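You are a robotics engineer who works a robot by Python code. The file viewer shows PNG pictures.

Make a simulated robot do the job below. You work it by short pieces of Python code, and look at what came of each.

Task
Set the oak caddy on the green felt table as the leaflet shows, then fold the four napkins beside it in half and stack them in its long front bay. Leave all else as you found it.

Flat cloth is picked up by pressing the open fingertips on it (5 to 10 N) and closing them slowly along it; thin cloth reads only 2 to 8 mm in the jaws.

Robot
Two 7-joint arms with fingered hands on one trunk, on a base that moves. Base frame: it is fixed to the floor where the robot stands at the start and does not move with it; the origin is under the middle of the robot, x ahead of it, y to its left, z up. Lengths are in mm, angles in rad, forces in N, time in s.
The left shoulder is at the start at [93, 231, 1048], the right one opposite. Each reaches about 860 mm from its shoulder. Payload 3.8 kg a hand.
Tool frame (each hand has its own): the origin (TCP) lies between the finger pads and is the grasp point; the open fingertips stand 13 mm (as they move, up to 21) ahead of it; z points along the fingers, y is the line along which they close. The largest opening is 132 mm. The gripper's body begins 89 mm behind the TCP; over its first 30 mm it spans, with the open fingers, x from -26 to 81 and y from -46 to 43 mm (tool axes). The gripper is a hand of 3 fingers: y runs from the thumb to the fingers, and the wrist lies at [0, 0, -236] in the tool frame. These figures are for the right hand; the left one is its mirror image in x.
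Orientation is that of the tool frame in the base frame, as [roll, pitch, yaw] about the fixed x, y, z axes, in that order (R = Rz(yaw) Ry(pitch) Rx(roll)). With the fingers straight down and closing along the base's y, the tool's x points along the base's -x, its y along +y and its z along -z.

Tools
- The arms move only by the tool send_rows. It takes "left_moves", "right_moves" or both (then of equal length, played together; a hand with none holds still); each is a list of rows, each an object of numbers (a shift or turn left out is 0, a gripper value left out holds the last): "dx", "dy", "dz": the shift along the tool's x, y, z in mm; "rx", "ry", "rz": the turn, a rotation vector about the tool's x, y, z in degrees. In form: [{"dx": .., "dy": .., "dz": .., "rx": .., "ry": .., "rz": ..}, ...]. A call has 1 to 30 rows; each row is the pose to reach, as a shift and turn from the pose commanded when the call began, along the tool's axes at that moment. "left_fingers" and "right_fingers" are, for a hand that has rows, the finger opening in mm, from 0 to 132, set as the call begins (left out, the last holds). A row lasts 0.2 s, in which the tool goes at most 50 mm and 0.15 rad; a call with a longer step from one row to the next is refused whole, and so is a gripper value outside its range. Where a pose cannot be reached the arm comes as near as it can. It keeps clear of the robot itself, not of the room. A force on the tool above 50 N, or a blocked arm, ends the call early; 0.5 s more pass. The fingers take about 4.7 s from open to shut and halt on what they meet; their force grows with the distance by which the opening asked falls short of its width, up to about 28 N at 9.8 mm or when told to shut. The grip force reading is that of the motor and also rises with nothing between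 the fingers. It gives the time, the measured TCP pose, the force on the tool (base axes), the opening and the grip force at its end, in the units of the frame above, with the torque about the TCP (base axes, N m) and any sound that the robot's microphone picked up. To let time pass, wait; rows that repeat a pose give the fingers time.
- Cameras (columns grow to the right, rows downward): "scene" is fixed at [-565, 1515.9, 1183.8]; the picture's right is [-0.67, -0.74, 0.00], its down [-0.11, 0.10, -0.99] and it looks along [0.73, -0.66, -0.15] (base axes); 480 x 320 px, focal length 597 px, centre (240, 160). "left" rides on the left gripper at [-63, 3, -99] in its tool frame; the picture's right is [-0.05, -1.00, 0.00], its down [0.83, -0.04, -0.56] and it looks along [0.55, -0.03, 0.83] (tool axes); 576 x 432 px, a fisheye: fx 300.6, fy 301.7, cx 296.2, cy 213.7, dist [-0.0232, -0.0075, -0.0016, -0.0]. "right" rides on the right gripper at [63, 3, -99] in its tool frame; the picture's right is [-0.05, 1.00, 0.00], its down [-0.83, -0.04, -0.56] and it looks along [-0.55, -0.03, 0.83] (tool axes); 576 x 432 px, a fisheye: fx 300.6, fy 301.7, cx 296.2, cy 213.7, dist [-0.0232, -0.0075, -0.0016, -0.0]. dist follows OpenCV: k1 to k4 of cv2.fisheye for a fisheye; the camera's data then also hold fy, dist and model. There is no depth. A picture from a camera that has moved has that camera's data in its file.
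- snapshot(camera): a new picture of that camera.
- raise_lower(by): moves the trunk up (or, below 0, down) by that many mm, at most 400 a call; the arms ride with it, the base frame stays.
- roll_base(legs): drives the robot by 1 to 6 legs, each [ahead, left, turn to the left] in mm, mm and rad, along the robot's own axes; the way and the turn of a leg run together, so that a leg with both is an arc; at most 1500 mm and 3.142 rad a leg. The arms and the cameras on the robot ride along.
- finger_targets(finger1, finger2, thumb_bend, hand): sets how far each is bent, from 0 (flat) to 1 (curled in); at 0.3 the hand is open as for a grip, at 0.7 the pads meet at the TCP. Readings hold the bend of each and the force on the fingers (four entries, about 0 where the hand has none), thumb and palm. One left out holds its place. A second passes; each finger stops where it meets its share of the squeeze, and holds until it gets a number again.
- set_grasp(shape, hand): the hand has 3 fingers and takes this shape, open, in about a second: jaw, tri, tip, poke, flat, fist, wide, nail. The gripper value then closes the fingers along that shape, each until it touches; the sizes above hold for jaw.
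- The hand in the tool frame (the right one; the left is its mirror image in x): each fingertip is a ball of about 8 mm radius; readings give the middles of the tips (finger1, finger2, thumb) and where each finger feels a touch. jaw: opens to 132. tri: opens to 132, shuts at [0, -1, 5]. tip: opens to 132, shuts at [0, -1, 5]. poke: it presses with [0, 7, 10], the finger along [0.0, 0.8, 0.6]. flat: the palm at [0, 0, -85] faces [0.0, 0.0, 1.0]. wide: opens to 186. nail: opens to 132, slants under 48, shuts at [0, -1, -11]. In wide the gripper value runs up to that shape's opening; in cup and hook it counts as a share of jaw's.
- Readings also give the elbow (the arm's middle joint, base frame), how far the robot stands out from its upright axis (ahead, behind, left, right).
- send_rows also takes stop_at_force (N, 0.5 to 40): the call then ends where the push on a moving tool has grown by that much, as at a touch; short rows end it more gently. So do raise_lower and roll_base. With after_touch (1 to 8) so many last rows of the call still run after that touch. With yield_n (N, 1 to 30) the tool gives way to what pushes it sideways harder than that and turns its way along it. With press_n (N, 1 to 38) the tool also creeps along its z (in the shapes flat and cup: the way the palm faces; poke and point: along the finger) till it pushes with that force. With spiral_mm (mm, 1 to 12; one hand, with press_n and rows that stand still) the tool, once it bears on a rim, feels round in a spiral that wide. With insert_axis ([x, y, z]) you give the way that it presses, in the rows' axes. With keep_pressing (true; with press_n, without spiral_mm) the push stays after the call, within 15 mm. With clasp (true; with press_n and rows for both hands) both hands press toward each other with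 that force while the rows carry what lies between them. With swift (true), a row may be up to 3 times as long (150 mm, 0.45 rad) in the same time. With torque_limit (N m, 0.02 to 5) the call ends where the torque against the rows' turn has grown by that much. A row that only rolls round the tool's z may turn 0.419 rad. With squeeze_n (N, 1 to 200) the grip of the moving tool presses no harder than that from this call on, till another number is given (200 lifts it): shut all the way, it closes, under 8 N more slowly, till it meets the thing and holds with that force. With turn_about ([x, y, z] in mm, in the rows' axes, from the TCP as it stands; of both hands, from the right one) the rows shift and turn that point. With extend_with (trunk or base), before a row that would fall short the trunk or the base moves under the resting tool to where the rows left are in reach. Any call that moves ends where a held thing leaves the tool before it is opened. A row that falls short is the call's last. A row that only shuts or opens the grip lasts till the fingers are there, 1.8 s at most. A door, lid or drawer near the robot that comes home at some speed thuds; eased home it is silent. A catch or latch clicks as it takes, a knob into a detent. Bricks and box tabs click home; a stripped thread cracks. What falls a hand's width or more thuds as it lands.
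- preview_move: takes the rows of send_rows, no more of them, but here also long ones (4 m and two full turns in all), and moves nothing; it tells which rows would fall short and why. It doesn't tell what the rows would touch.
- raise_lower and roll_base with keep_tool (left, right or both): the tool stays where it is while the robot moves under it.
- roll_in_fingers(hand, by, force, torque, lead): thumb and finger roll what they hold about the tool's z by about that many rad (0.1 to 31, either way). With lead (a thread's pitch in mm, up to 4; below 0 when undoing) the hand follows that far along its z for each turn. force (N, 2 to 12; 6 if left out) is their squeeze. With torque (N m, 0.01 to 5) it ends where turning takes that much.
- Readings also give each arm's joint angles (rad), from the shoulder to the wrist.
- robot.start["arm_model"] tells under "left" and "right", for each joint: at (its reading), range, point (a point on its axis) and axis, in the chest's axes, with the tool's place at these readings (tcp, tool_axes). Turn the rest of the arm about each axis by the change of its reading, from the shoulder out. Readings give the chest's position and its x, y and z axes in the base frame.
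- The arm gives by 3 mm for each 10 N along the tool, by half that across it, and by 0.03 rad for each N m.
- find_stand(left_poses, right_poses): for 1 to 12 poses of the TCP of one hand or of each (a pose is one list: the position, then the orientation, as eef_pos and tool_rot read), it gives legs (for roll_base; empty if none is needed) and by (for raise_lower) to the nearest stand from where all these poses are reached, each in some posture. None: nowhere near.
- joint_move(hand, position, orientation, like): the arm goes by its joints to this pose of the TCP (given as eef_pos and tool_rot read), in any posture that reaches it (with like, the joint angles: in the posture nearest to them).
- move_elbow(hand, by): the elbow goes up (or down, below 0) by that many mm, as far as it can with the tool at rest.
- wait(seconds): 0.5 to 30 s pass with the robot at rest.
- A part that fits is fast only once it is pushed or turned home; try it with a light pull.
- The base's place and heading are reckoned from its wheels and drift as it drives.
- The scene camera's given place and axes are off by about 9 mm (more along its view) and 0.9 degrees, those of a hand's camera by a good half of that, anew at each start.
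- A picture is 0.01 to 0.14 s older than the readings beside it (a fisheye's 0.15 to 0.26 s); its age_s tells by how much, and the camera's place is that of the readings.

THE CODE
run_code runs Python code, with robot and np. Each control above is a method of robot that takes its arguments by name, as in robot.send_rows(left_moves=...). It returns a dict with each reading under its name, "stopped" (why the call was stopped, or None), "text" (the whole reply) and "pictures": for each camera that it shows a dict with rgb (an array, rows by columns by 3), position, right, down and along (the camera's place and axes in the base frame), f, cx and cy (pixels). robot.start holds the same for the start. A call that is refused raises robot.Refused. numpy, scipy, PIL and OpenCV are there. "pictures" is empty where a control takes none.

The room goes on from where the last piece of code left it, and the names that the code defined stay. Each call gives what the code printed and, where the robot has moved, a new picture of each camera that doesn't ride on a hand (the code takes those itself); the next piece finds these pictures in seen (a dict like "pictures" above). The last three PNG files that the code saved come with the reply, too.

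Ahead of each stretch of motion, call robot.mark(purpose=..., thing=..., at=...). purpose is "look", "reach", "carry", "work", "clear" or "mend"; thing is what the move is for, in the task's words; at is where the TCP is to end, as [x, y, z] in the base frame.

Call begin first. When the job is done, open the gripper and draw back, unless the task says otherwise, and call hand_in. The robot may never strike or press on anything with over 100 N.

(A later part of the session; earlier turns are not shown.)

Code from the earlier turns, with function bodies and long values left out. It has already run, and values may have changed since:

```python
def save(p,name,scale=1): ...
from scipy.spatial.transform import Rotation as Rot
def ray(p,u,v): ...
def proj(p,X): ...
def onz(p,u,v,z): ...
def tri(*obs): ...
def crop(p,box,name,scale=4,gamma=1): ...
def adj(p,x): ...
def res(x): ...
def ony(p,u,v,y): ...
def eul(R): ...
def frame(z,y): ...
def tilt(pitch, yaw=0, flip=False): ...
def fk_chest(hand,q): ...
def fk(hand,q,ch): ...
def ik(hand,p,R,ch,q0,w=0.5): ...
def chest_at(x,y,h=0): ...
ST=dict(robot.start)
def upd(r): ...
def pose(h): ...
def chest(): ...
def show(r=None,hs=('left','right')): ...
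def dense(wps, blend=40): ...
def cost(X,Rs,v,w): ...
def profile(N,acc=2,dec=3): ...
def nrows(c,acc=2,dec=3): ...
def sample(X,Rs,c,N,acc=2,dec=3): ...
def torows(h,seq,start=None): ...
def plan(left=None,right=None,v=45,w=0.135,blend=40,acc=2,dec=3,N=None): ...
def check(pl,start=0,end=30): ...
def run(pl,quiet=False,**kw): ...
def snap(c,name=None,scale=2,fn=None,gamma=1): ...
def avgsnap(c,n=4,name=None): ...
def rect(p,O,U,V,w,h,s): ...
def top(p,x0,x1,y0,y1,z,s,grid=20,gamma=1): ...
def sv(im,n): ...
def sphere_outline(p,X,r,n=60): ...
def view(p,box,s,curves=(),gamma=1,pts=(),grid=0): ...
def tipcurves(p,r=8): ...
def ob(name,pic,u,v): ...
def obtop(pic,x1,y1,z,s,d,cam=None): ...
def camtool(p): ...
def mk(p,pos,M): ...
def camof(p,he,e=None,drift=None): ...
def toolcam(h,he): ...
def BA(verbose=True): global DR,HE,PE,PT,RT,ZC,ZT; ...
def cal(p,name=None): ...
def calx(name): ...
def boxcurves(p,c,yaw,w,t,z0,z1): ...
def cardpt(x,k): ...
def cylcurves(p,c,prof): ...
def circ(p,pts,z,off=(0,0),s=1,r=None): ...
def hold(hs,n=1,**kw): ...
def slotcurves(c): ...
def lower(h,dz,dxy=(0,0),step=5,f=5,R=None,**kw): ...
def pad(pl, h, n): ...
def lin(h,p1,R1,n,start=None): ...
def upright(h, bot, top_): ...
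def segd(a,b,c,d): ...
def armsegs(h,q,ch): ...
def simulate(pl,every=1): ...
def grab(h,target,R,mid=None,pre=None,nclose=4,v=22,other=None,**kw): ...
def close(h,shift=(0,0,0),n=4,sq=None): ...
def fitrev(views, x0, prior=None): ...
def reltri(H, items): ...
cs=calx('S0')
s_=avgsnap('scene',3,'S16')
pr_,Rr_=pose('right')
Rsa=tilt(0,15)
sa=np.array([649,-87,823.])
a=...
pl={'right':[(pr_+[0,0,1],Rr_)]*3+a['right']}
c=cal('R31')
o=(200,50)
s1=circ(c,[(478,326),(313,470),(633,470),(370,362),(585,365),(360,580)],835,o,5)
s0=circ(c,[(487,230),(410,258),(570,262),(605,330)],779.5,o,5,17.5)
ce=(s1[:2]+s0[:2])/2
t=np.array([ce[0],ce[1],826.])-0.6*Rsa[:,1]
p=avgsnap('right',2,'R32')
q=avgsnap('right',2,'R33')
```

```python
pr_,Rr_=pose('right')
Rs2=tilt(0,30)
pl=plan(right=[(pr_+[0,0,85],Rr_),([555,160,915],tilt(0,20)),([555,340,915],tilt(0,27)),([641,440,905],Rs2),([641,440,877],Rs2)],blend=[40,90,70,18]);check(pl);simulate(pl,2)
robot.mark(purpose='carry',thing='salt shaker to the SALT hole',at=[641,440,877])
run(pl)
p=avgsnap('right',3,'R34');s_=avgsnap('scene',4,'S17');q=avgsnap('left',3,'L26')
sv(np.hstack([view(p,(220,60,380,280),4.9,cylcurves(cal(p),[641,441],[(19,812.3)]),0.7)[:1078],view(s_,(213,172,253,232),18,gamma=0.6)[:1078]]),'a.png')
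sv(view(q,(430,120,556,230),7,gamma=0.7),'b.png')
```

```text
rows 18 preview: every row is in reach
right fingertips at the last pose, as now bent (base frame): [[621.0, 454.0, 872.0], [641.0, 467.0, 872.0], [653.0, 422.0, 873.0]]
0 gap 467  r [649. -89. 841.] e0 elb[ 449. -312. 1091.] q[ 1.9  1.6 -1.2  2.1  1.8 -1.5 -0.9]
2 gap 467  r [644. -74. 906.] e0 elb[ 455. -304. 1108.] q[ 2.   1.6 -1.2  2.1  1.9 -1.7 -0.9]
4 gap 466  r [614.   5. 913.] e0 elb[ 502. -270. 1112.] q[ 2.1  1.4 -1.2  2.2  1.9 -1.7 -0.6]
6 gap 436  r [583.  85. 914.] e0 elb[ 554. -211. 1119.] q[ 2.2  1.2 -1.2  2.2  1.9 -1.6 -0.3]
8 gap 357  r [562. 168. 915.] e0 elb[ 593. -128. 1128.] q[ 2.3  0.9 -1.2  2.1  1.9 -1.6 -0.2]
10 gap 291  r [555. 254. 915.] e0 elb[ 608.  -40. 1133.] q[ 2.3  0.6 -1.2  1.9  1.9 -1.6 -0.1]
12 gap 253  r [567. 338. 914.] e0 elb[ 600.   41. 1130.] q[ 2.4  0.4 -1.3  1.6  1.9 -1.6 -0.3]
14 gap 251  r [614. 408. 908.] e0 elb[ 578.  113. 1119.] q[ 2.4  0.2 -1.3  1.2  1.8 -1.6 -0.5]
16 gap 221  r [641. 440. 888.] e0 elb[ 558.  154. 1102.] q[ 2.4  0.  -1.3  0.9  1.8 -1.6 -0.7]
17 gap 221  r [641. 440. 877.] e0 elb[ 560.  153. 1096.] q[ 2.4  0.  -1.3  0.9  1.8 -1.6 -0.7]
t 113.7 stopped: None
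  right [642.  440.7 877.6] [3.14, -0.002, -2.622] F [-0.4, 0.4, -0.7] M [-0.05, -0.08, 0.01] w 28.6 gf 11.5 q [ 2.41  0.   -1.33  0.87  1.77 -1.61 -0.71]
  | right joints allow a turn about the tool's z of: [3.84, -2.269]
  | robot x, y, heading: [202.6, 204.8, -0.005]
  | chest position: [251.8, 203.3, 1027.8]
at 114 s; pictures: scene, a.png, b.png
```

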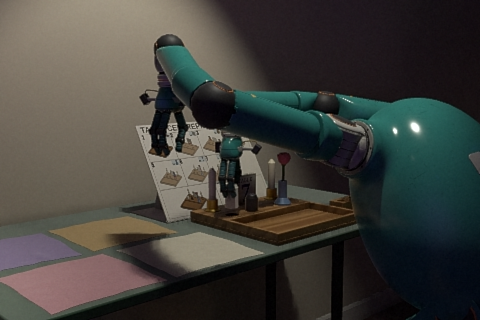

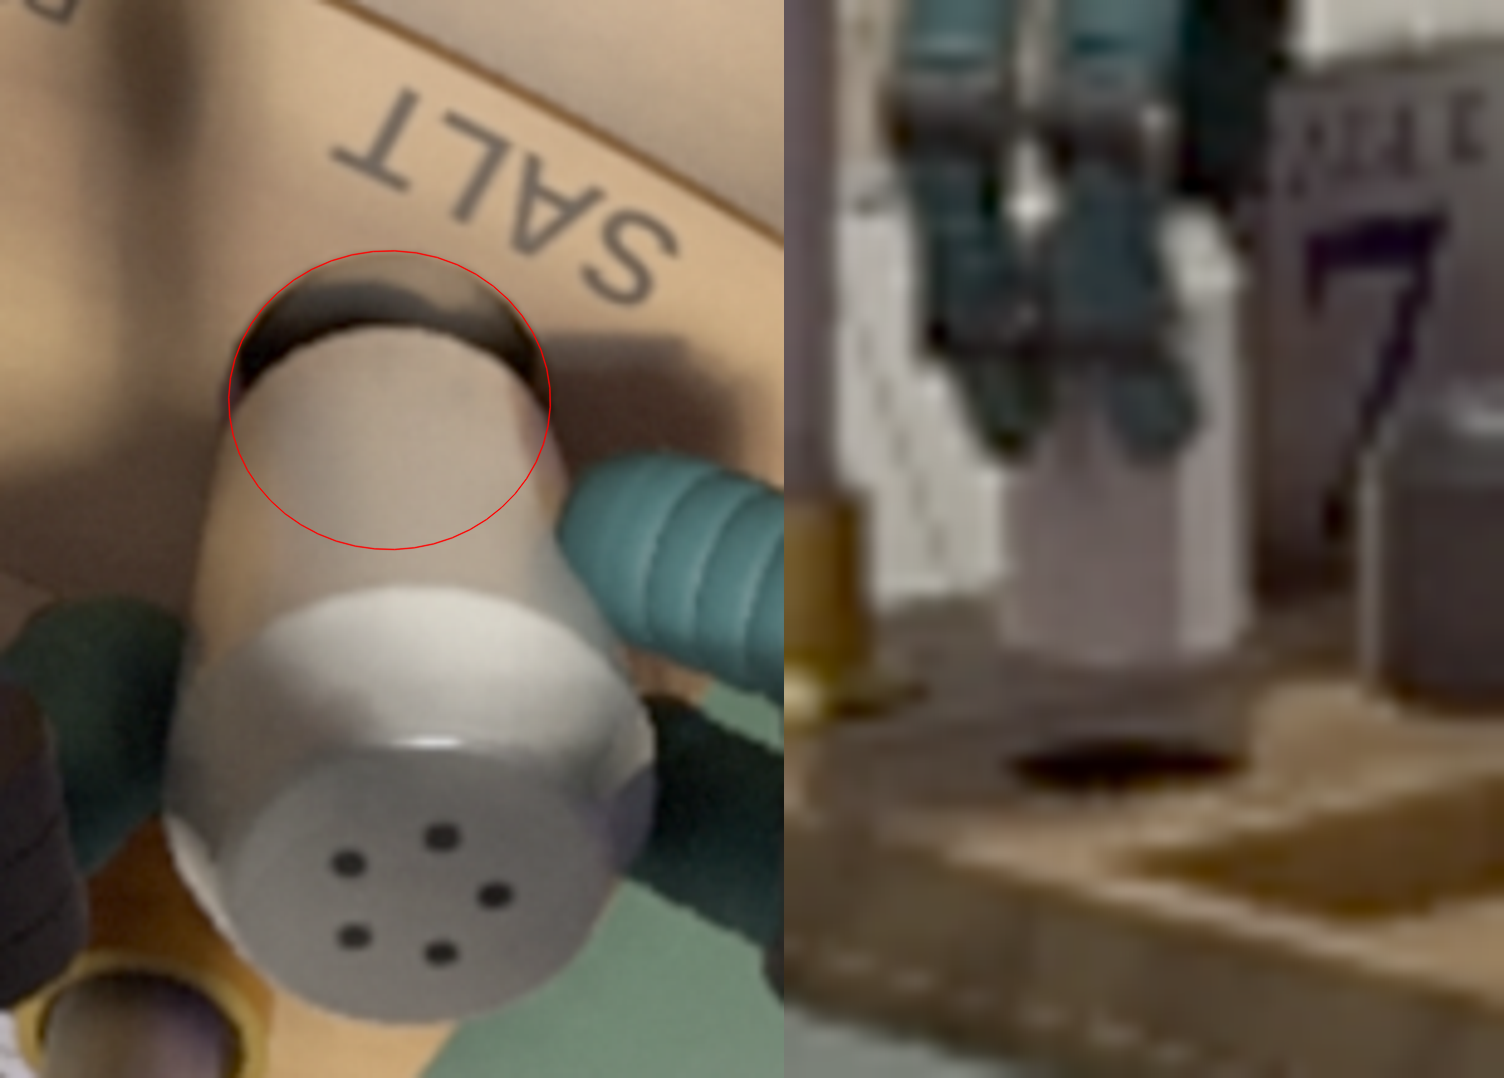

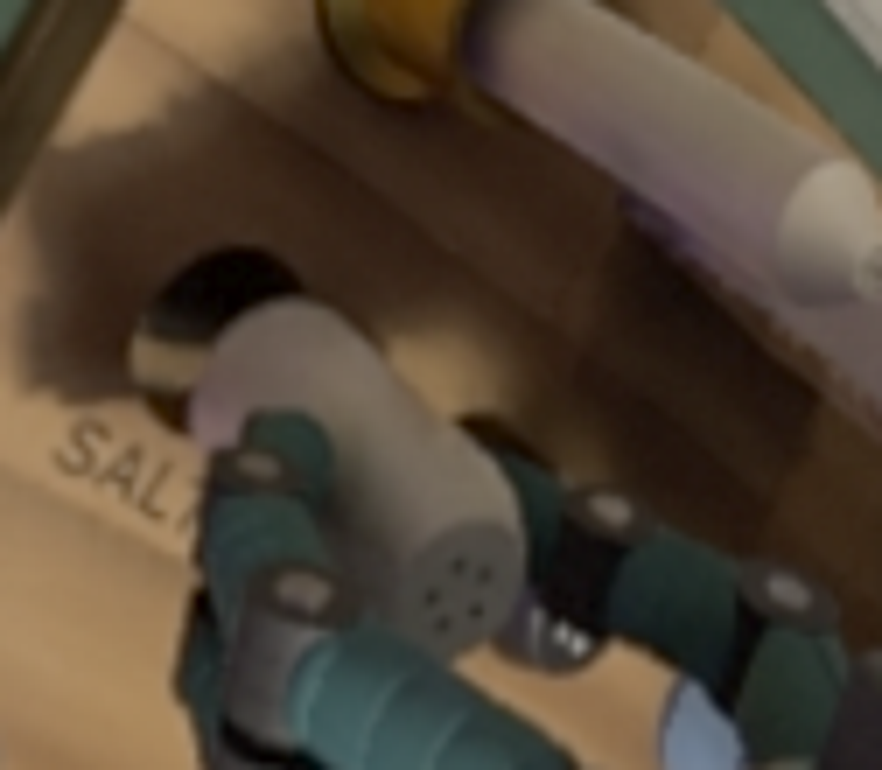

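```python
c=cal('R34');o=(220,60)
V=[(c,o,4.9,[(17.5,0,[(390,325),(285,357),(490,355),(240,405),(540,410)]),(17.5,55,[(415,586),(163,790),(657,780),(260,635),(570,640)])])]
foot,ax=fitrev(V,[641,441,832,0,0],lambda x,a:[(x[2]-832)/0.7])
h=circ(c,[(390,250),(228,398),(551,398),(275,295),(505,295)],812.3,o,4.9);print('hole',h)
H=np.array([h[0],h[1],812.3]);cl=cal('L26');o2=(430,120)
hl=circ(cl,[(235,247),(130,360),(175,275),(300,285),(150,405)],812.3,o2,7);fl=circ(cl,[(295,297),(190,400),(230,322),(350,320),(200,445)],832,o2,7,17.5);print(hl,fl)
X=reltri(H,[(c,proj(c,H),proj(c,foot),1.5),(cs,(213+(1128-784)/18,172+765/18),(213+(1122-784)/18,172+640/18),3),(cl,proj(cl,[hl[0],hl[1],812.3]),proj(cl,[fl[0],fl[1],832]),1)])
d=(H-X)[:2];print(d)
if np.abs(d).max()<4:
    pu,Ru=upright('right',X,X+ax*50)
    t=pu+[d[0],d[1],0];gap=X[2]-812.3
    seq=[(t+[0,0,-z],Ru) for z in np.arange(5,gap+26,5)]
    robot.mark(purpose='carry',thing='salt shaker into the SALT hole',at=list(t-[0,0,gap+20]))
    r=run({'right':seq},stop_at_force=3.5)
    p=avgsnap('right',2,'R35');s_=avgsnap('scene',3,'S18')
    sv(np.hstack([view(p,(200,60,400,300),3,gamma=0.6),view(s_,(215,180,265,220),18,gamma=0.6)]),'a.png')
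```

```text
foot [641.85 441.37 832.2 ] lean deg [0.46 2.16] maxres 1.08
hole [641.01 441.1   19.08   0.04]
[638.75 446.18  18.63   0.84] [640.01 445.96  15.     0.77]
rel [ 0.95  0.3  19.62] res [-0.08 -0.01 -0.04 -0.14 -0.37 -0.02]
[-0.95 -0.3 ]
t 116.2 stopped: stopped in row 9 (right hand): the force on the tool changed by as much as was asked; the commanded pose now lies on the row's line, as far along as the tool got
  right [641.3 438.3 837.6] [3.11, 0.023, -2.622] F [-0.1, 0.1, 0.5] M [-0.01, -0.06, 0.01] w 28.6 gf 11.3 q [ 2.32  0.04 -1.36  0.99  1.71 -1.52 -0.65]
  | right joints allow a turn about the tool's z of: [3.665, -2.269]
  | robot x, y, heading: [202.6, 204.9, -0.005]
  | chest position: [251.7, 203.3, 1027.8]
  | stopped in row 9 (right hand): the force on the tool changed by as much as was asked; the commanded pose now lies on the row's line, as far along as the tool got
at 116 s; pictures: scene, a.png
```

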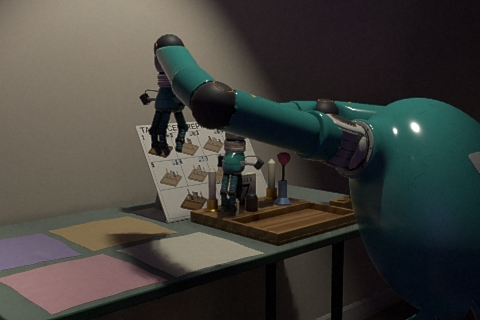

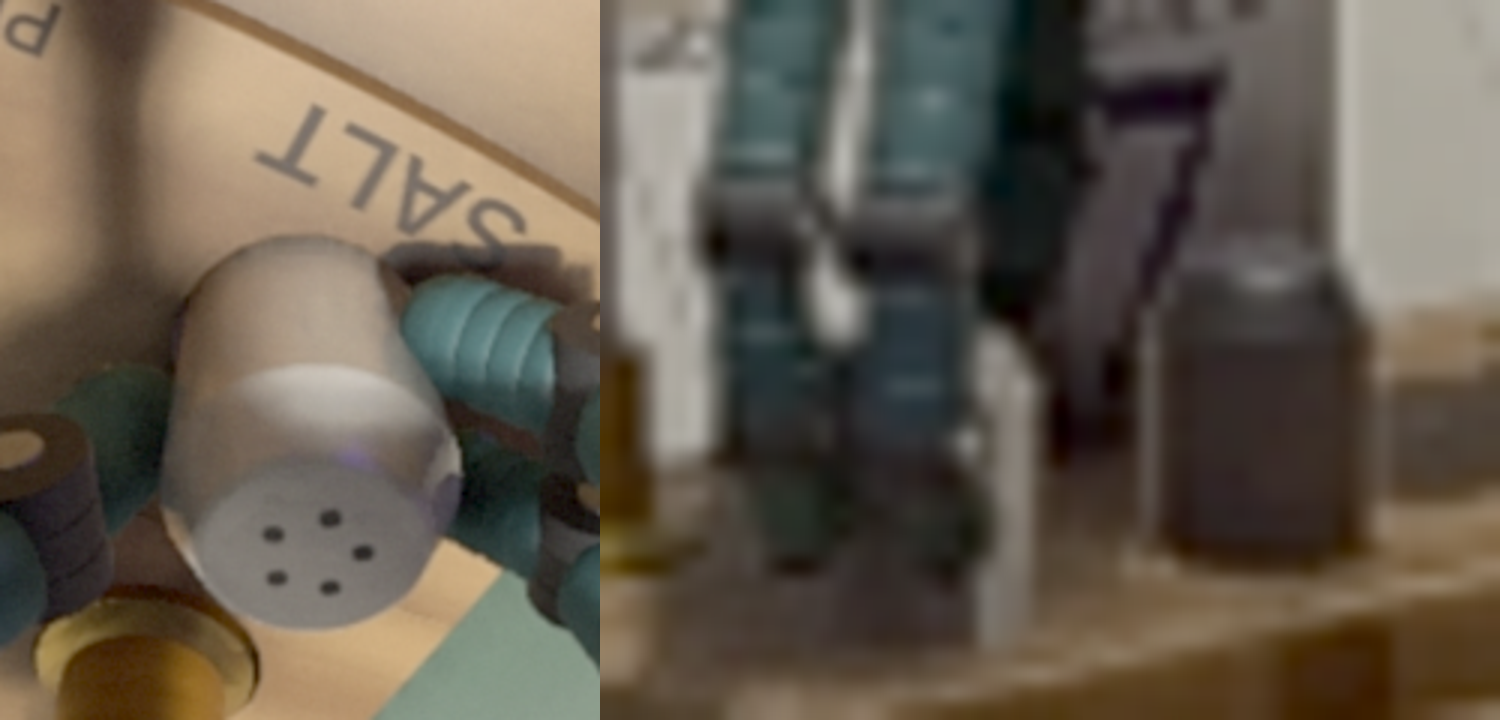

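```python
q=avgsnap('left',6,'L27')
sv(top(cal('L27'),360,740,500,1130,779.5,2.3,grid=20,gamma=0.8),'a.png')
sv(top(cal('L5'),640,980,540,900,779.5,3,grid=20,gamma=0.8),'b.png')
sv(top(calx('S0'),360,1100,500,1200,779.5,1.4,grid=50,gamma=0.8),'c.png')
```

```text
at 116 s; pictures: a.png, b.png, c.png
```

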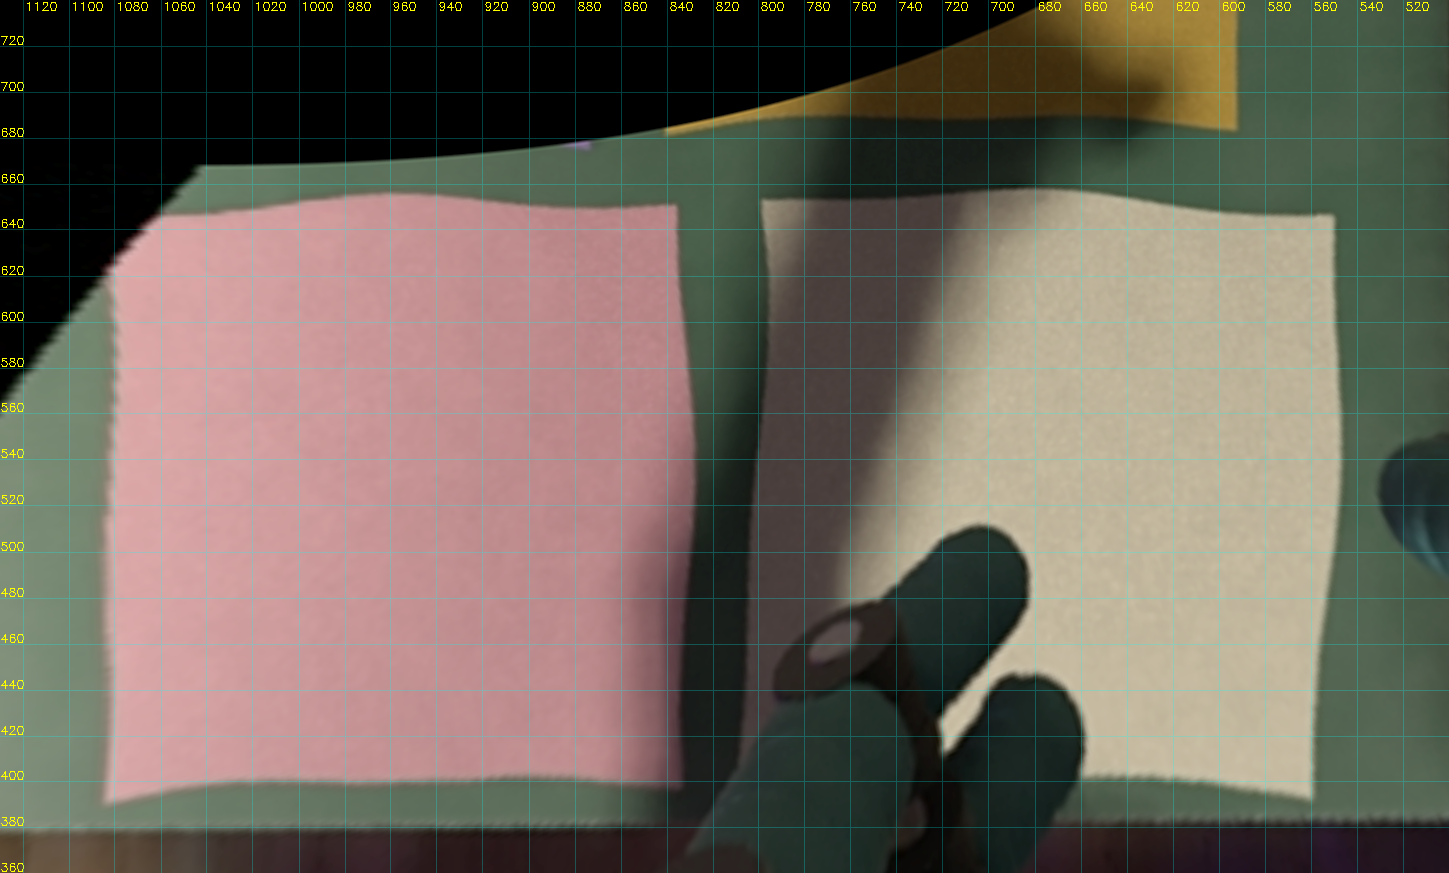

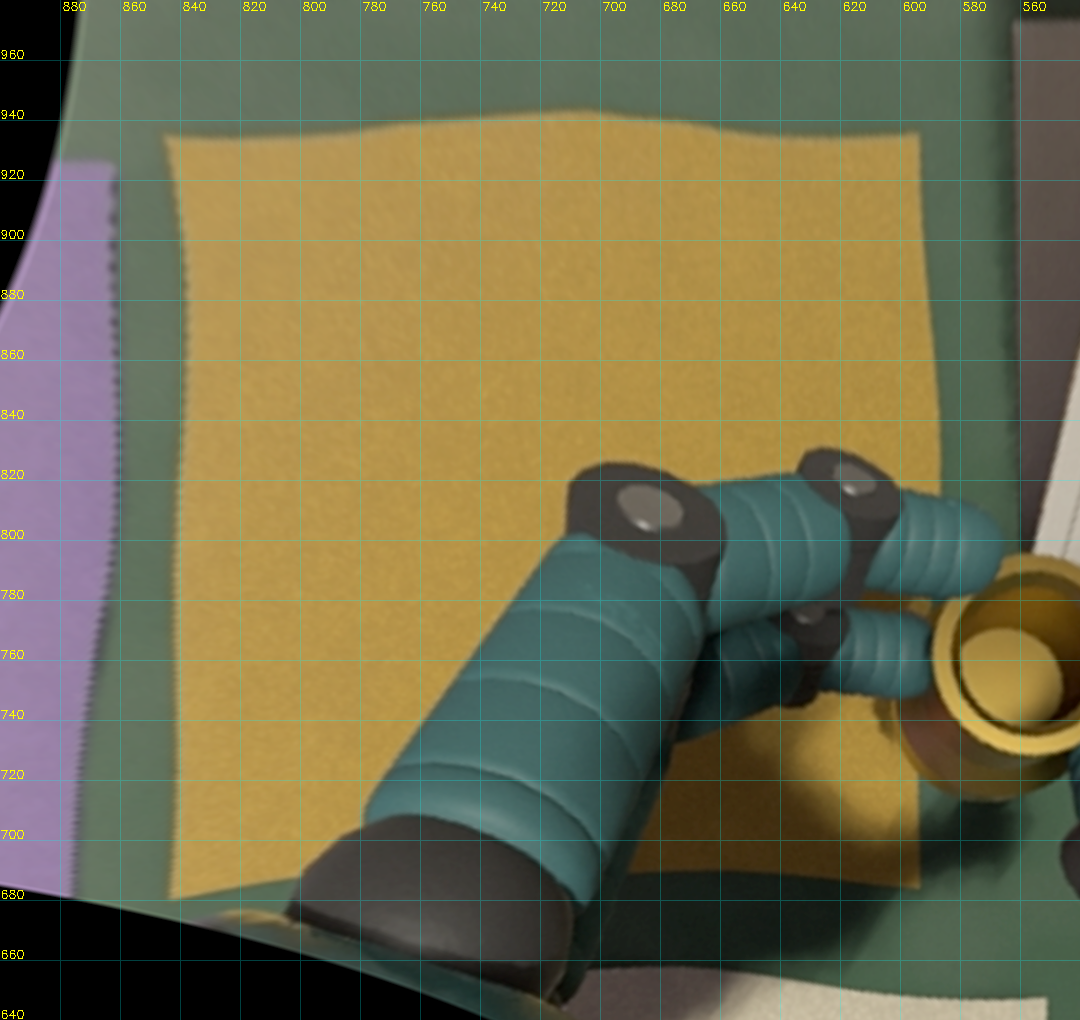

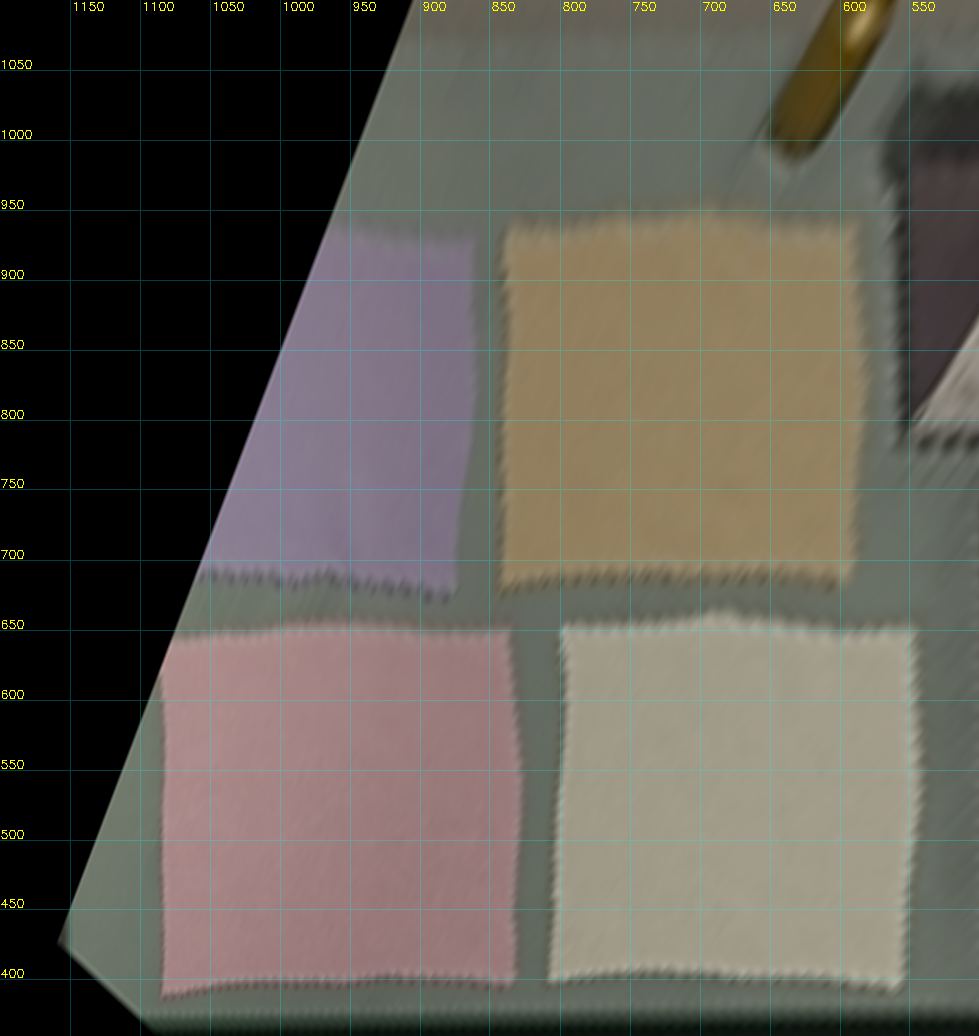

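```python
def napR(lean=0,yaw=0):
    a=np.radians(lean)
    return Rot.from_euler('z',np.radians(yaw)).as_matrix()@frame([np.sin(a),0,-np.cos(a)],[-1,0,0])
def iktest(stand,poses):
    ch=chest_at(*stand)
    for nm,pR,pL,R in poses:
        qs={}
        s=nm
        for h,p,q0 in(('right',pR,[2.2,1.1,-1.3,1.6,1.8,-1.6,-1.8]),('left',pL,[2.3,1.1,-1.3,1.6,-1.3,1.6,1.2])):
            q,e=ik(h,np.array(p,float),R,ch,np.array(q0));qs[h]=q;pts=fk(h,q,ch)[2]
            s+=' | %s e%.0f wd%.0f q%s'%(h[0],e,np.linalg.norm(pts[5]-pts[1]),q.round(1))
        print(s,'gap %.0f'%min(segd(*a,*b) for a in armsegs('left',qs['left'],ch) for b in armsegs('right',qs['right'],ch)))
iktest((0,490),[('pinch1',[522,579,795],[527,778,795],napR()),('lift',[522,579,950],[527,778,950],napR()),('bay0',[565,220,915],[565,420,915],napR(20)),('bay1',[465,220,820],[465,420,820],napR(20))])
iktest((0,900),[('pinch2',[524,860,795],[522,1058,795],napR())])
iktest((190,720),[('pinch3',[812,615,795],[810,815,795],napR()),('lift',[780,615,940],[780,815,940],napR())])
iktest((0,325),[('bay0',[565,220,915],[565,420,915],napR(20)),('bay1',[465,220,820],[465,420,820],napR(20))])
pl_,Rl_=pose('left');pr_,Rr_=pose('right')
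a=plan(right=[(pr_+[0,0,75],Rr_),([650,410,975],tilt(0,45)),([715,300,1005],napR())],blend=[20,50])
seqR=pad(a,'right',3)
b=plan(left=[([720,500,1005],napR())],N=len(seqR)-4)
pl={'left':pad(b,'left',len(seqR)-len(b['left'])),'right':seqR};check(pl);simulate(pl,2)
```

```text
pinch1 | r e0 wd533 q[ 2.2  0.4 -1.4  1.3  1.7 -1.5 -1.8] | l e0 wd433 q[ 2.   1.4 -1.5  1.8 -1.4  1.4  0.8] gap 199
lift | r e0 wd552 q[ 2.4  0.5 -1.3  1.2  1.8 -1.7 -1.9] | l e0 wd458 q[ 2.2  1.4 -1.3  1.7 -1.3  1.7  0.8] gap 199
bay0 | r e0 wd401 q[ 2.1  1.5 -1.3  1.9  1.6 -1.4 -2.2] | l e0 wd501 q[ 2.4  0.6 -1.4  1.5 -1.6  1.5  1.4] gap 200
bay1 | r e0 wd289 q[ 1.9  1.7 -1.4  2.4  1.3 -1.2 -1.9] | l e0 wd417 q[ 2.2  0.6 -1.5  1.9 -1.8  1.5  1.8] gap 200
pinch2 | r e0 wd469 q[ 2.1  0.8 -1.4  1.6  1.6 -1.5 -1.9] | l e0 wd431 q[ 2.   1.1 -1.5  1.8 -1.5  1.4  1.1] gap 198
pinch3 | r e0 wd540 q[ 2.1  0.8 -1.4  1.2  1.7 -1.5 -2.3] | l e0 wd540 q[ 2.1  0.8 -1.5  1.2 -1.5  1.5  0.9] gap 200
lift | r e0 wd527 q[ 2.3  0.9 -1.3  1.3  1.8 -1.7 -2.2] | l e0 wd530 q[ 2.3  0.9 -1.4  1.3 -1.3  1.7  1. ] gap 200
bay0 | r e0 wd419 q[ 2.2  1.1 -1.3  1.9  1.5 -1.5 -1.9] | l e0 wd422 q[ 2.3  1.  -1.4  1.8 -1.6  1.5  1.3] gap 200
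bay1 | r e0 wd314 q[ 2.   1.1 -1.4  2.3  1.3 -1.5 -1.5] | l e0 wd318 q[ 2.1  1.1 -1.4  2.3 -1.8  1.5  1.7] gap 200
rows 15 preview: every row is in reach
left fingertips at the last pose, as now bent (base frame): [[687.0, 512.0, 1000.0], [687.0, 488.0, 1000.0], [754.0, 500.0, 1001.0]]
right fingertips at the last pose, as now bent (base frame): [[693.0, 288.0, 1000.0], [692.0, 312.0, 1000.0], [737.0, 300.0, 1001.0]]
0 gap 231  l [ 619.  660. 1012.] e0 elb[ 357.  741. 1129.] q[ 2.4  1.9 -1.5  1.8 -1.2  1.9 -0.8] r [641. 438. 838.] e0 elb[ 573.  138. 1072.] q[ 2.3  0.  -1.4  1.   1.7 -1.5 -0.6]
2 gap 231  l [ 619.  660. 1012.] e0 elb[ 357.  741. 1129.] q[ 2.4  1.9 -1.5  1.8 -1.2  1.9 -0.8] r [641. 438. 838.] e0 elb[ 573.  138. 1072.] q[ 2.3  0.  -1.4  1.   1.7 -1.5 -0.6]
4 gap 212  l [ 629.  643. 1011.] e0 elb[ 370.  737. 1133.] q[ 2.4  1.9 -1.5  1.8 -1.2  1.9 -0.6] r [641. 438. 882.] e0 elb[ 568.  140. 1096.] q[ 2.4  0.1 -1.3  1.   1.8 -1.6 -0.7]
6 gap 192  l [ 651.  609. 1010.] e0 elb[ 397.  727. 1141.] q[ 2.4  1.8 -1.5  1.7 -1.2  1.9 -0.3] r [648. 419. 954.] e0 elb[ 561.  135. 1133.] q[ 2.5  0.1 -1.2  0.9  1.8 -1.7 -0.9]
8 gap 192  l [ 672.  576. 1008.] e0 elb[ 425.  713. 1149.] q[ 2.5  1.7 -1.5  1.7 -1.2  1.9  0. ] r [666. 384. 981.] e0 elb[ 571.  109. 1145.] q[ 2.5  0.2 -1.2  0.9  1.8 -1.8 -1.2]
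10 gap 195  l [ 693.  542. 1007.] e0 elb[ 452.  696. 1157.] q[ 2.5  1.6 -1.5  1.7 -1.2  1.8  0.3] r [687. 347. 992.] e0 elb[ 583.   79. 1147.] q[ 2.5  0.3 -1.2  1.   1.8 -1.8 -1.5]
12 gap 199  l [ 712.  513. 1006.] e0 elb[ 475.  677. 1163.] q[ 2.5  1.5 -1.5  1.6 -1.2  1.8  0.6] r [ 707.  314. 1001.] e0 elb[ 591.   53. 1148.] q[ 2.5  0.4 -1.2  1.   1.8 -1.9 -1.8]
14 gap 200  l [ 720.  500. 1005.] e0 elb[ 485.  669. 1166.] q[ 2.5  1.5 -1.5  1.6 -1.2  1.8  0.7] r [ 715.  300. 1005.] e0 elb[ 594.   43. 1149.] q[ 2.4  0.4 -1.2  1.   1.8 -1.9 -1.9]
at 116 s; pictures: scene
```

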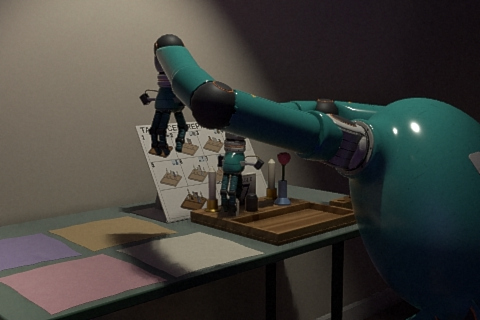

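```python
robot.mark(purpose='clear',thing='salt shaker (both hands turn for the first napkin)',at=[715,300,1005])
run(pl,right_fingers=56,left_fingers=56)
c=calx('L0')
print('black foot',onz(c,460/2,605/2,10),onz(c,612/2,612/2,10),onz(c,540/2,722/2,10))
print('railing',onz(c,95/2,545/2,0),onz(c,5/2,560/2,0))
c=cal('L27');print('black foot',onz(c,420/2,647/2,10),onz(c,557/2,683/2,10),'rail',onz(c,45/2,475/2,0),onz(c,100/2,640/2,0))
p=avgsnap('right',3,'R36');q=avgsnap('left',3,'L28');s_=avgsnap('scene',4,'S19')
sv(view(p,(0,0,576,432),2,gamma=0.7),'a.png');sv(view(q,(0,0,576,432),2,gamma=0.7),'b.png');sv(view(s_,(170,130,370,260),6,gamma=0.6),'c.png')
```

```text
t 120.7 stopped: None
  left [ 720.   499.9 1004.9] [3.138, 0.003, -1.574] F [-0.3, -0.1, 0.2] M [0.01, -0.06, 0.0] w 55.2 gf 0.1 q [ 2.47  1.45 -1.53  1.61 -1.18  1.8   0.72]
  right [ 714.6  299.9 1004.6] [-3.14, -0.002, -1.569] F [-0.7, 0.3, -0.2] M [-0.06, -0.11, 0.0] w 55.2 gf 0.1 q [ 2.47  0.41 -1.24  1.04  1.84 -1.83 -1.92]
  | left joints allow a turn about the tool's z of: [3.665, -2.269]
  | right joints allow a turn about the tool's z of: [5.061, -1.047]
  | robot x, y, heading: [202.6, 204.9, -0.005]
  | chest position: [251.8, 203.3, 1027.9]
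black foot [-972.12  589.12   10.  ] [-964.73  123.7    10.  ] [-1703.21   344.19    10.  ]
railing [-976.48 2146.91    0.  ] [-1312.81  3223.21     0.  ]
black foot [-997.7  584.9   10. ] [-990.6  109.1   10. ] rail [-972.81 2151.52    0.  ] [-2115.16  2150.4      0.  ]
at 121 s; pictures: scene, a.png, b.png, c.png
```

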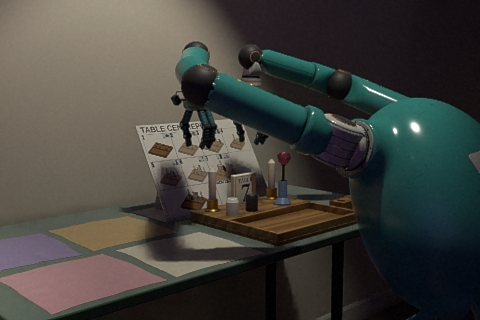

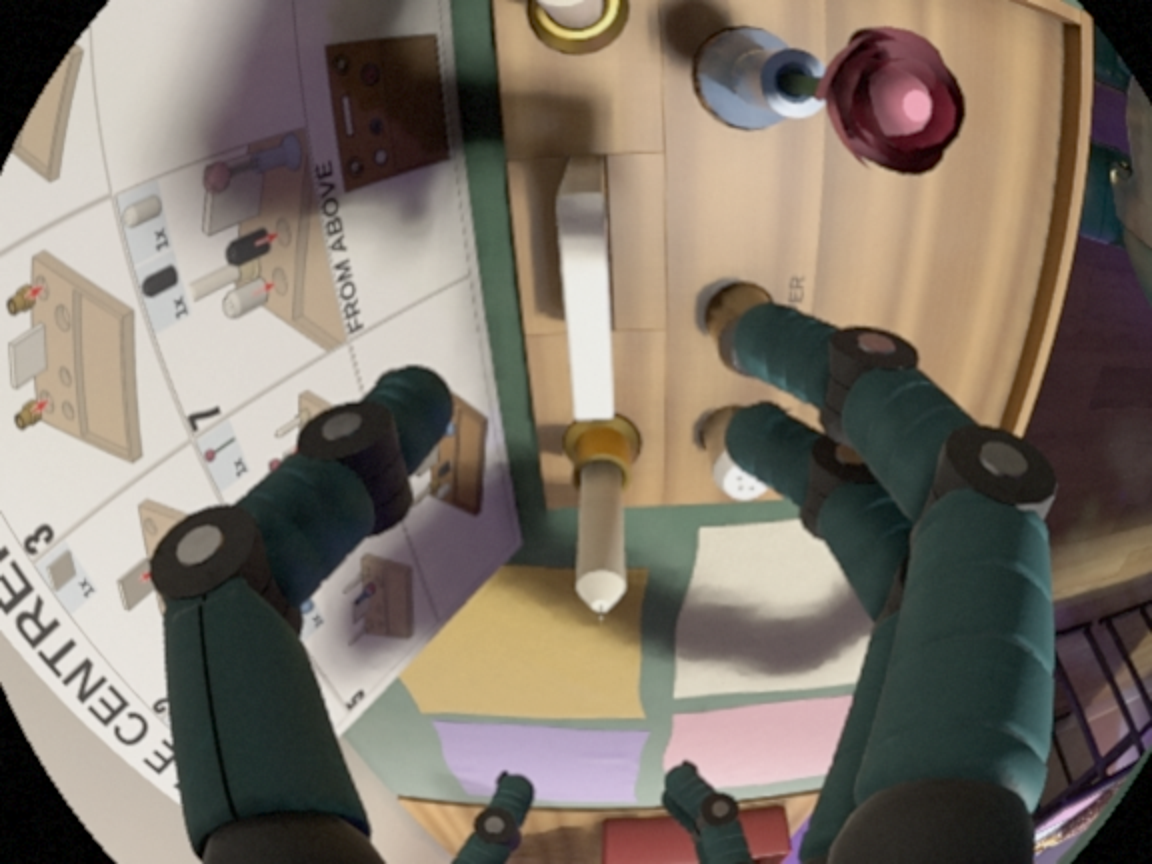

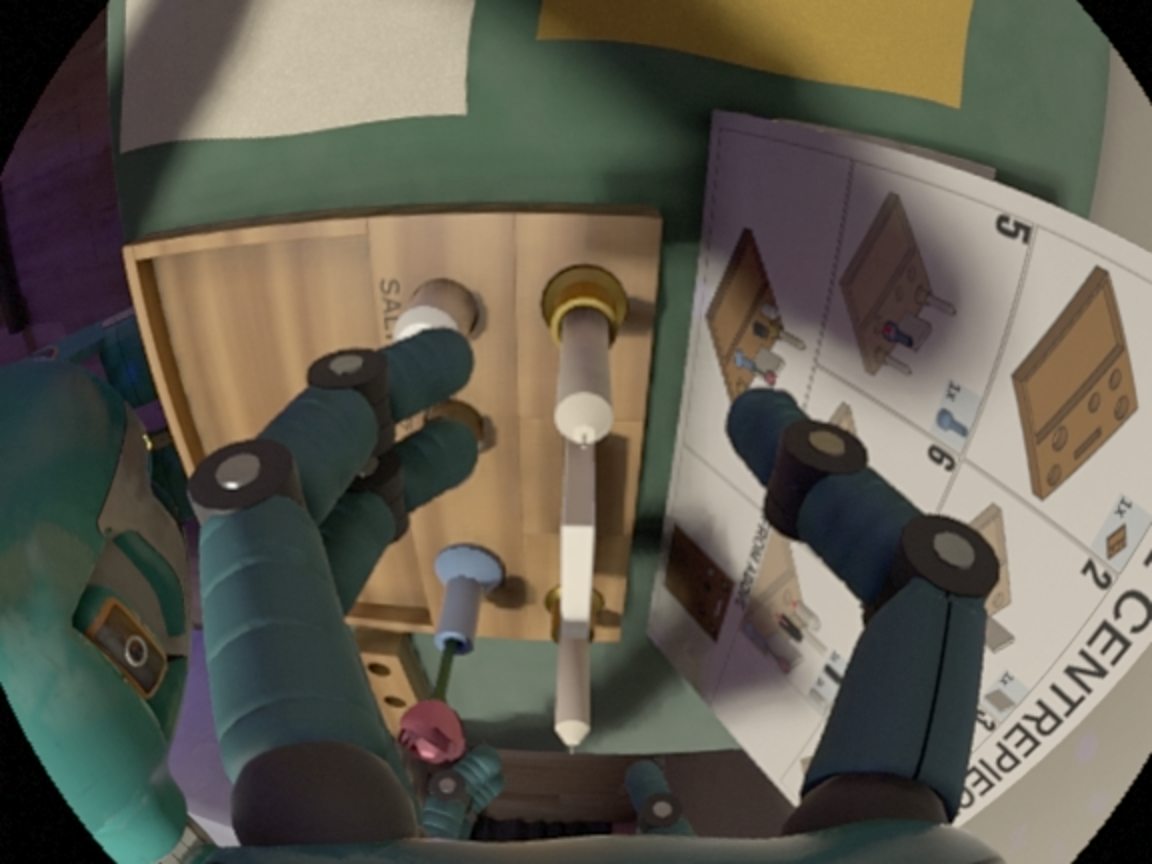

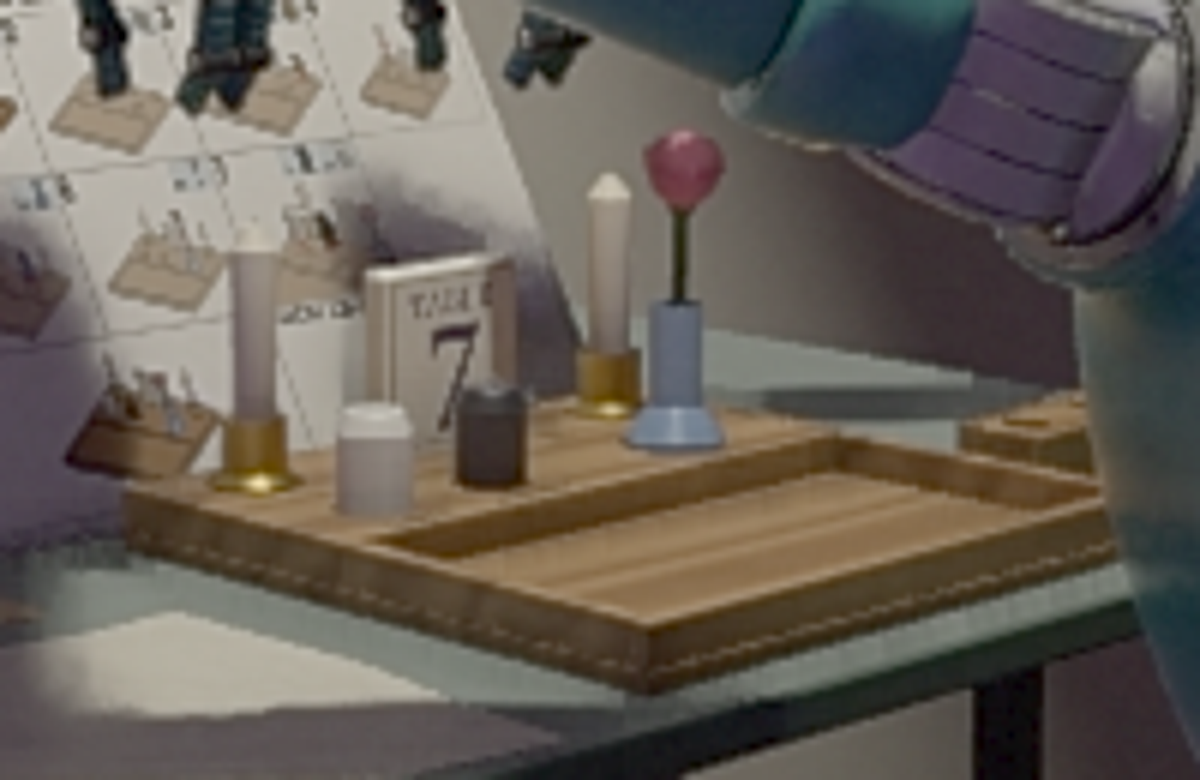

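```python
def drive(x,y,**kw):
    bx,by,bh=ST['robot x, y, heading'];c_,s_=np.cos(bh),np.sin(bh);dx,dy=x-bx,y-by
    r=upd(robot.roll_base(legs=[[float(c_*dx+s_*dy),float(-s_*dx+c_*dy),float(-bh) if abs(bh)>0.01 else 0.0]],**kw));show(r);return r
robot.mark(purpose='reach',thing='white napkin',at=[522,579,850])
drive(0,490)
Rn=napR(0,1.5)
pl=plan(right=[([522,579,850],Rn)],left=[([527,778,850],Rn)]);check(pl)
run(pl)
p=avgsnap('right',3,'R37');q=avgsnap('left',3,'L29')
sv(np.vstack([top(cal(x),370,690,470,860,779.5,2,grid=20,gamma=0.8) for x in (p,q)]),'a.png')
sv(np.hstack([view(x,(0,0,576,432),1.3,gamma=0.8) for x in (q,p)]),'b.png')
```

```text
t 124.1 stopped: None
  left [ 516.2  782.6 1004.9] [3.138, 0.004, -1.578] F [-0.6, -0.2, 0.1] M [0.04, -0.11, -0.01] w 55.2 gf 0.0 q [ 2.47  1.45 -1.53  1.61 -1.18  1.8   0.71]
  right [ 510.3  582.9 1005. ] [-3.14, -0.001, -1.573] F [-0.3, 0.2, 0.0] M [-0.03, -0.06, 0.01] w 55.2 gf 0.1 q [ 2.47  0.41 -1.24  1.04  1.84 -1.83 -1.92]
  | robot x, y, heading: [-3.1, 490.4, -0.005]
  | chest position: [47.4, 487.2, 1027.7]
rows 6 preview: every row is in reach
left fingertips at the last pose, as now bent (base frame): [[491.0, 789.0, 845.0], [491.0, 765.0, 845.0], [564.0, 779.0, 846.0]]
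right fingertips at the last pose, as now bent (base frame): [[487.0, 565.0, 845.0], [486.0, 589.0, 845.0], [559.0, 579.0, 846.0]]
t 125.8 stopped: None
  left [526.7 778.  850. ] [-3.141, 0.003, -1.548] F [-0.6, 0.0, 0.0] M [-0.01, -0.11, 0.01] w 55.2 gf 0.0 q [ 2.21  1.45 -1.62  1.77 -1.33  1.44  0.79]
  right [521.8 578.9 849.2] [-3.14, -0.002, -1.548] F [-0.3, 0.2, 0.1] M [-0.04, -0.06, 0.01] w 55.2 gf 0.1 q [ 2.22  0.42 -1.34  1.23  1.69 -1.6  -1.87]
  | left joints allow a turn about the tool's z of: [3.84, -2.269]
  | right joints allow a turn about the tool's z of: [4.887, -1.047]
  | robot x, y, heading: [-3.3, 490.6, -0.005]
  | chest position: [47.4, 487.0, 1027.9]
at 126 s; pictures: scene, a.png, b.png
```

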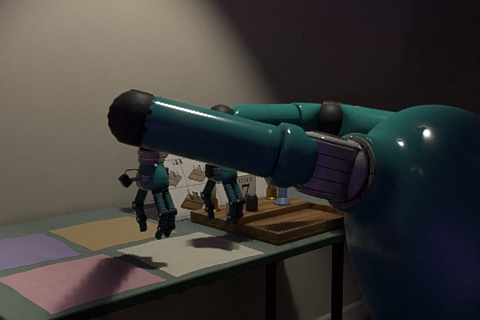

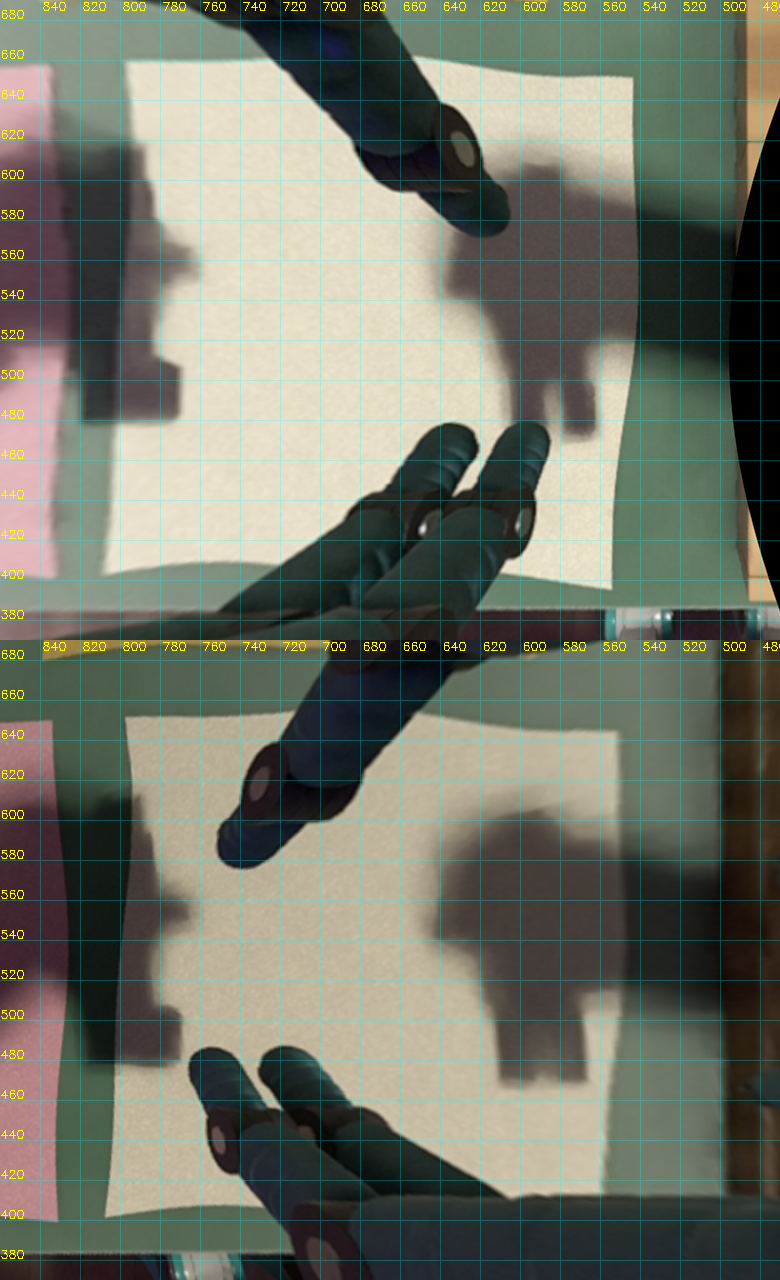

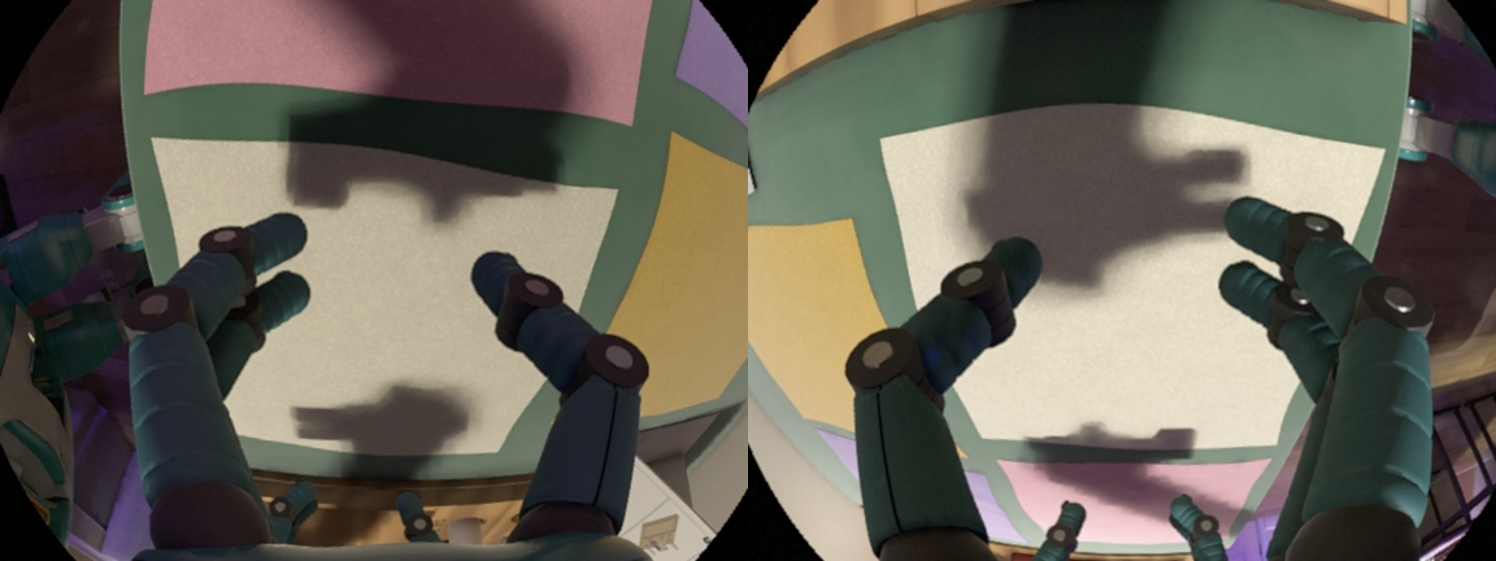

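```python
robot.mark(purpose='reach',thing='white napkin, both ends of its midline',at=[525.8,574,792])
run(plan(right=[([525.8,574,797],Rn)],left=[([528.2,777.5,796],Rn)],v=20))
r=hold(['left','right'],5,press_n=6)
p=avgsnap('right',2,'R38');q=avgsnap('left',2,'L30')
sv(np.hstack([view(x,(0,0,576,432),1.3,gamma=0.8) for x in (q,p)]),'b.png')
```

```text
t 127.2 stopped: None
  left [528.7 777.7 796.2] [3.138, -0.002, -1.543] F [-0.7, -0.3, 0.3] M [0.04, -0.12, 0.0] w 55.2 gf 0.1 q [ 2.1   1.43 -1.64  1.78 -1.39  1.33  0.81]
  right [526.5 573.5 797.5] [-3.139, -0.004, -1.541] F [-0.6, 0.1, 0.1] M [0.0, -0.1, 0.01] w 55.2 gf 0.1 q [ 2.13  0.41 -1.37  1.24  1.62 -1.53 -1.88]
  | left joints allow a turn about the tool's z of: [3.84, -2.094]
  | right joints allow a turn about the tool's z of: [4.887, -1.047]
  | robot x, y, heading: [-3.2, 490.6, -0.005]
  | chest position: [47.5, 487.1, 1027.8]
t 128.7 stopped: None
  left [528.5 777.5 792.3] [3.136, 0.0, -1.543] F [-0.5, 1.1, 6.6] M [0.03, 0.13, -0.02] w 55.9 gf 0.0 q [ 2.09  1.42 -1.64  1.77 -1.39  1.32  0.81]
  right [526.1 573.5 794.9] [3.14, -0.002, -1.541] F [0.3, -0.2, 6.6] M [-0.04, 0.15, 0.02] w 55.0 gf 0.0 q [ 2.13  0.41 -1.37  1.24  1.62 -1.53 -1.89]
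  | left joints allow a turn about the tool's z of: [3.84, -2.094]
  | right joints allow a turn about the tool's z of: [4.887, -1.047]
  | robot x, y, heading: [-3.2, 490.6, -0.005]
  | chest position: [47.1, 487.0, 1027.9]
  tips [[-11.7, 36.1, 4.5], [12.3, 34.5, 4.9], [0.0, -37.7, 4.2]] [0.0, 0.0, 0.0, 0.0, 0.0, 0.0]
  tips [[12.0, 35.1, 4.9], [-12.1, 34.8, 4.9], [0.0, -37.1, 3.6]] [0.0, 0.0, 0.0, 0.0, 0.1, 0.0]
at 129 s; pictures: scene, b.png
```

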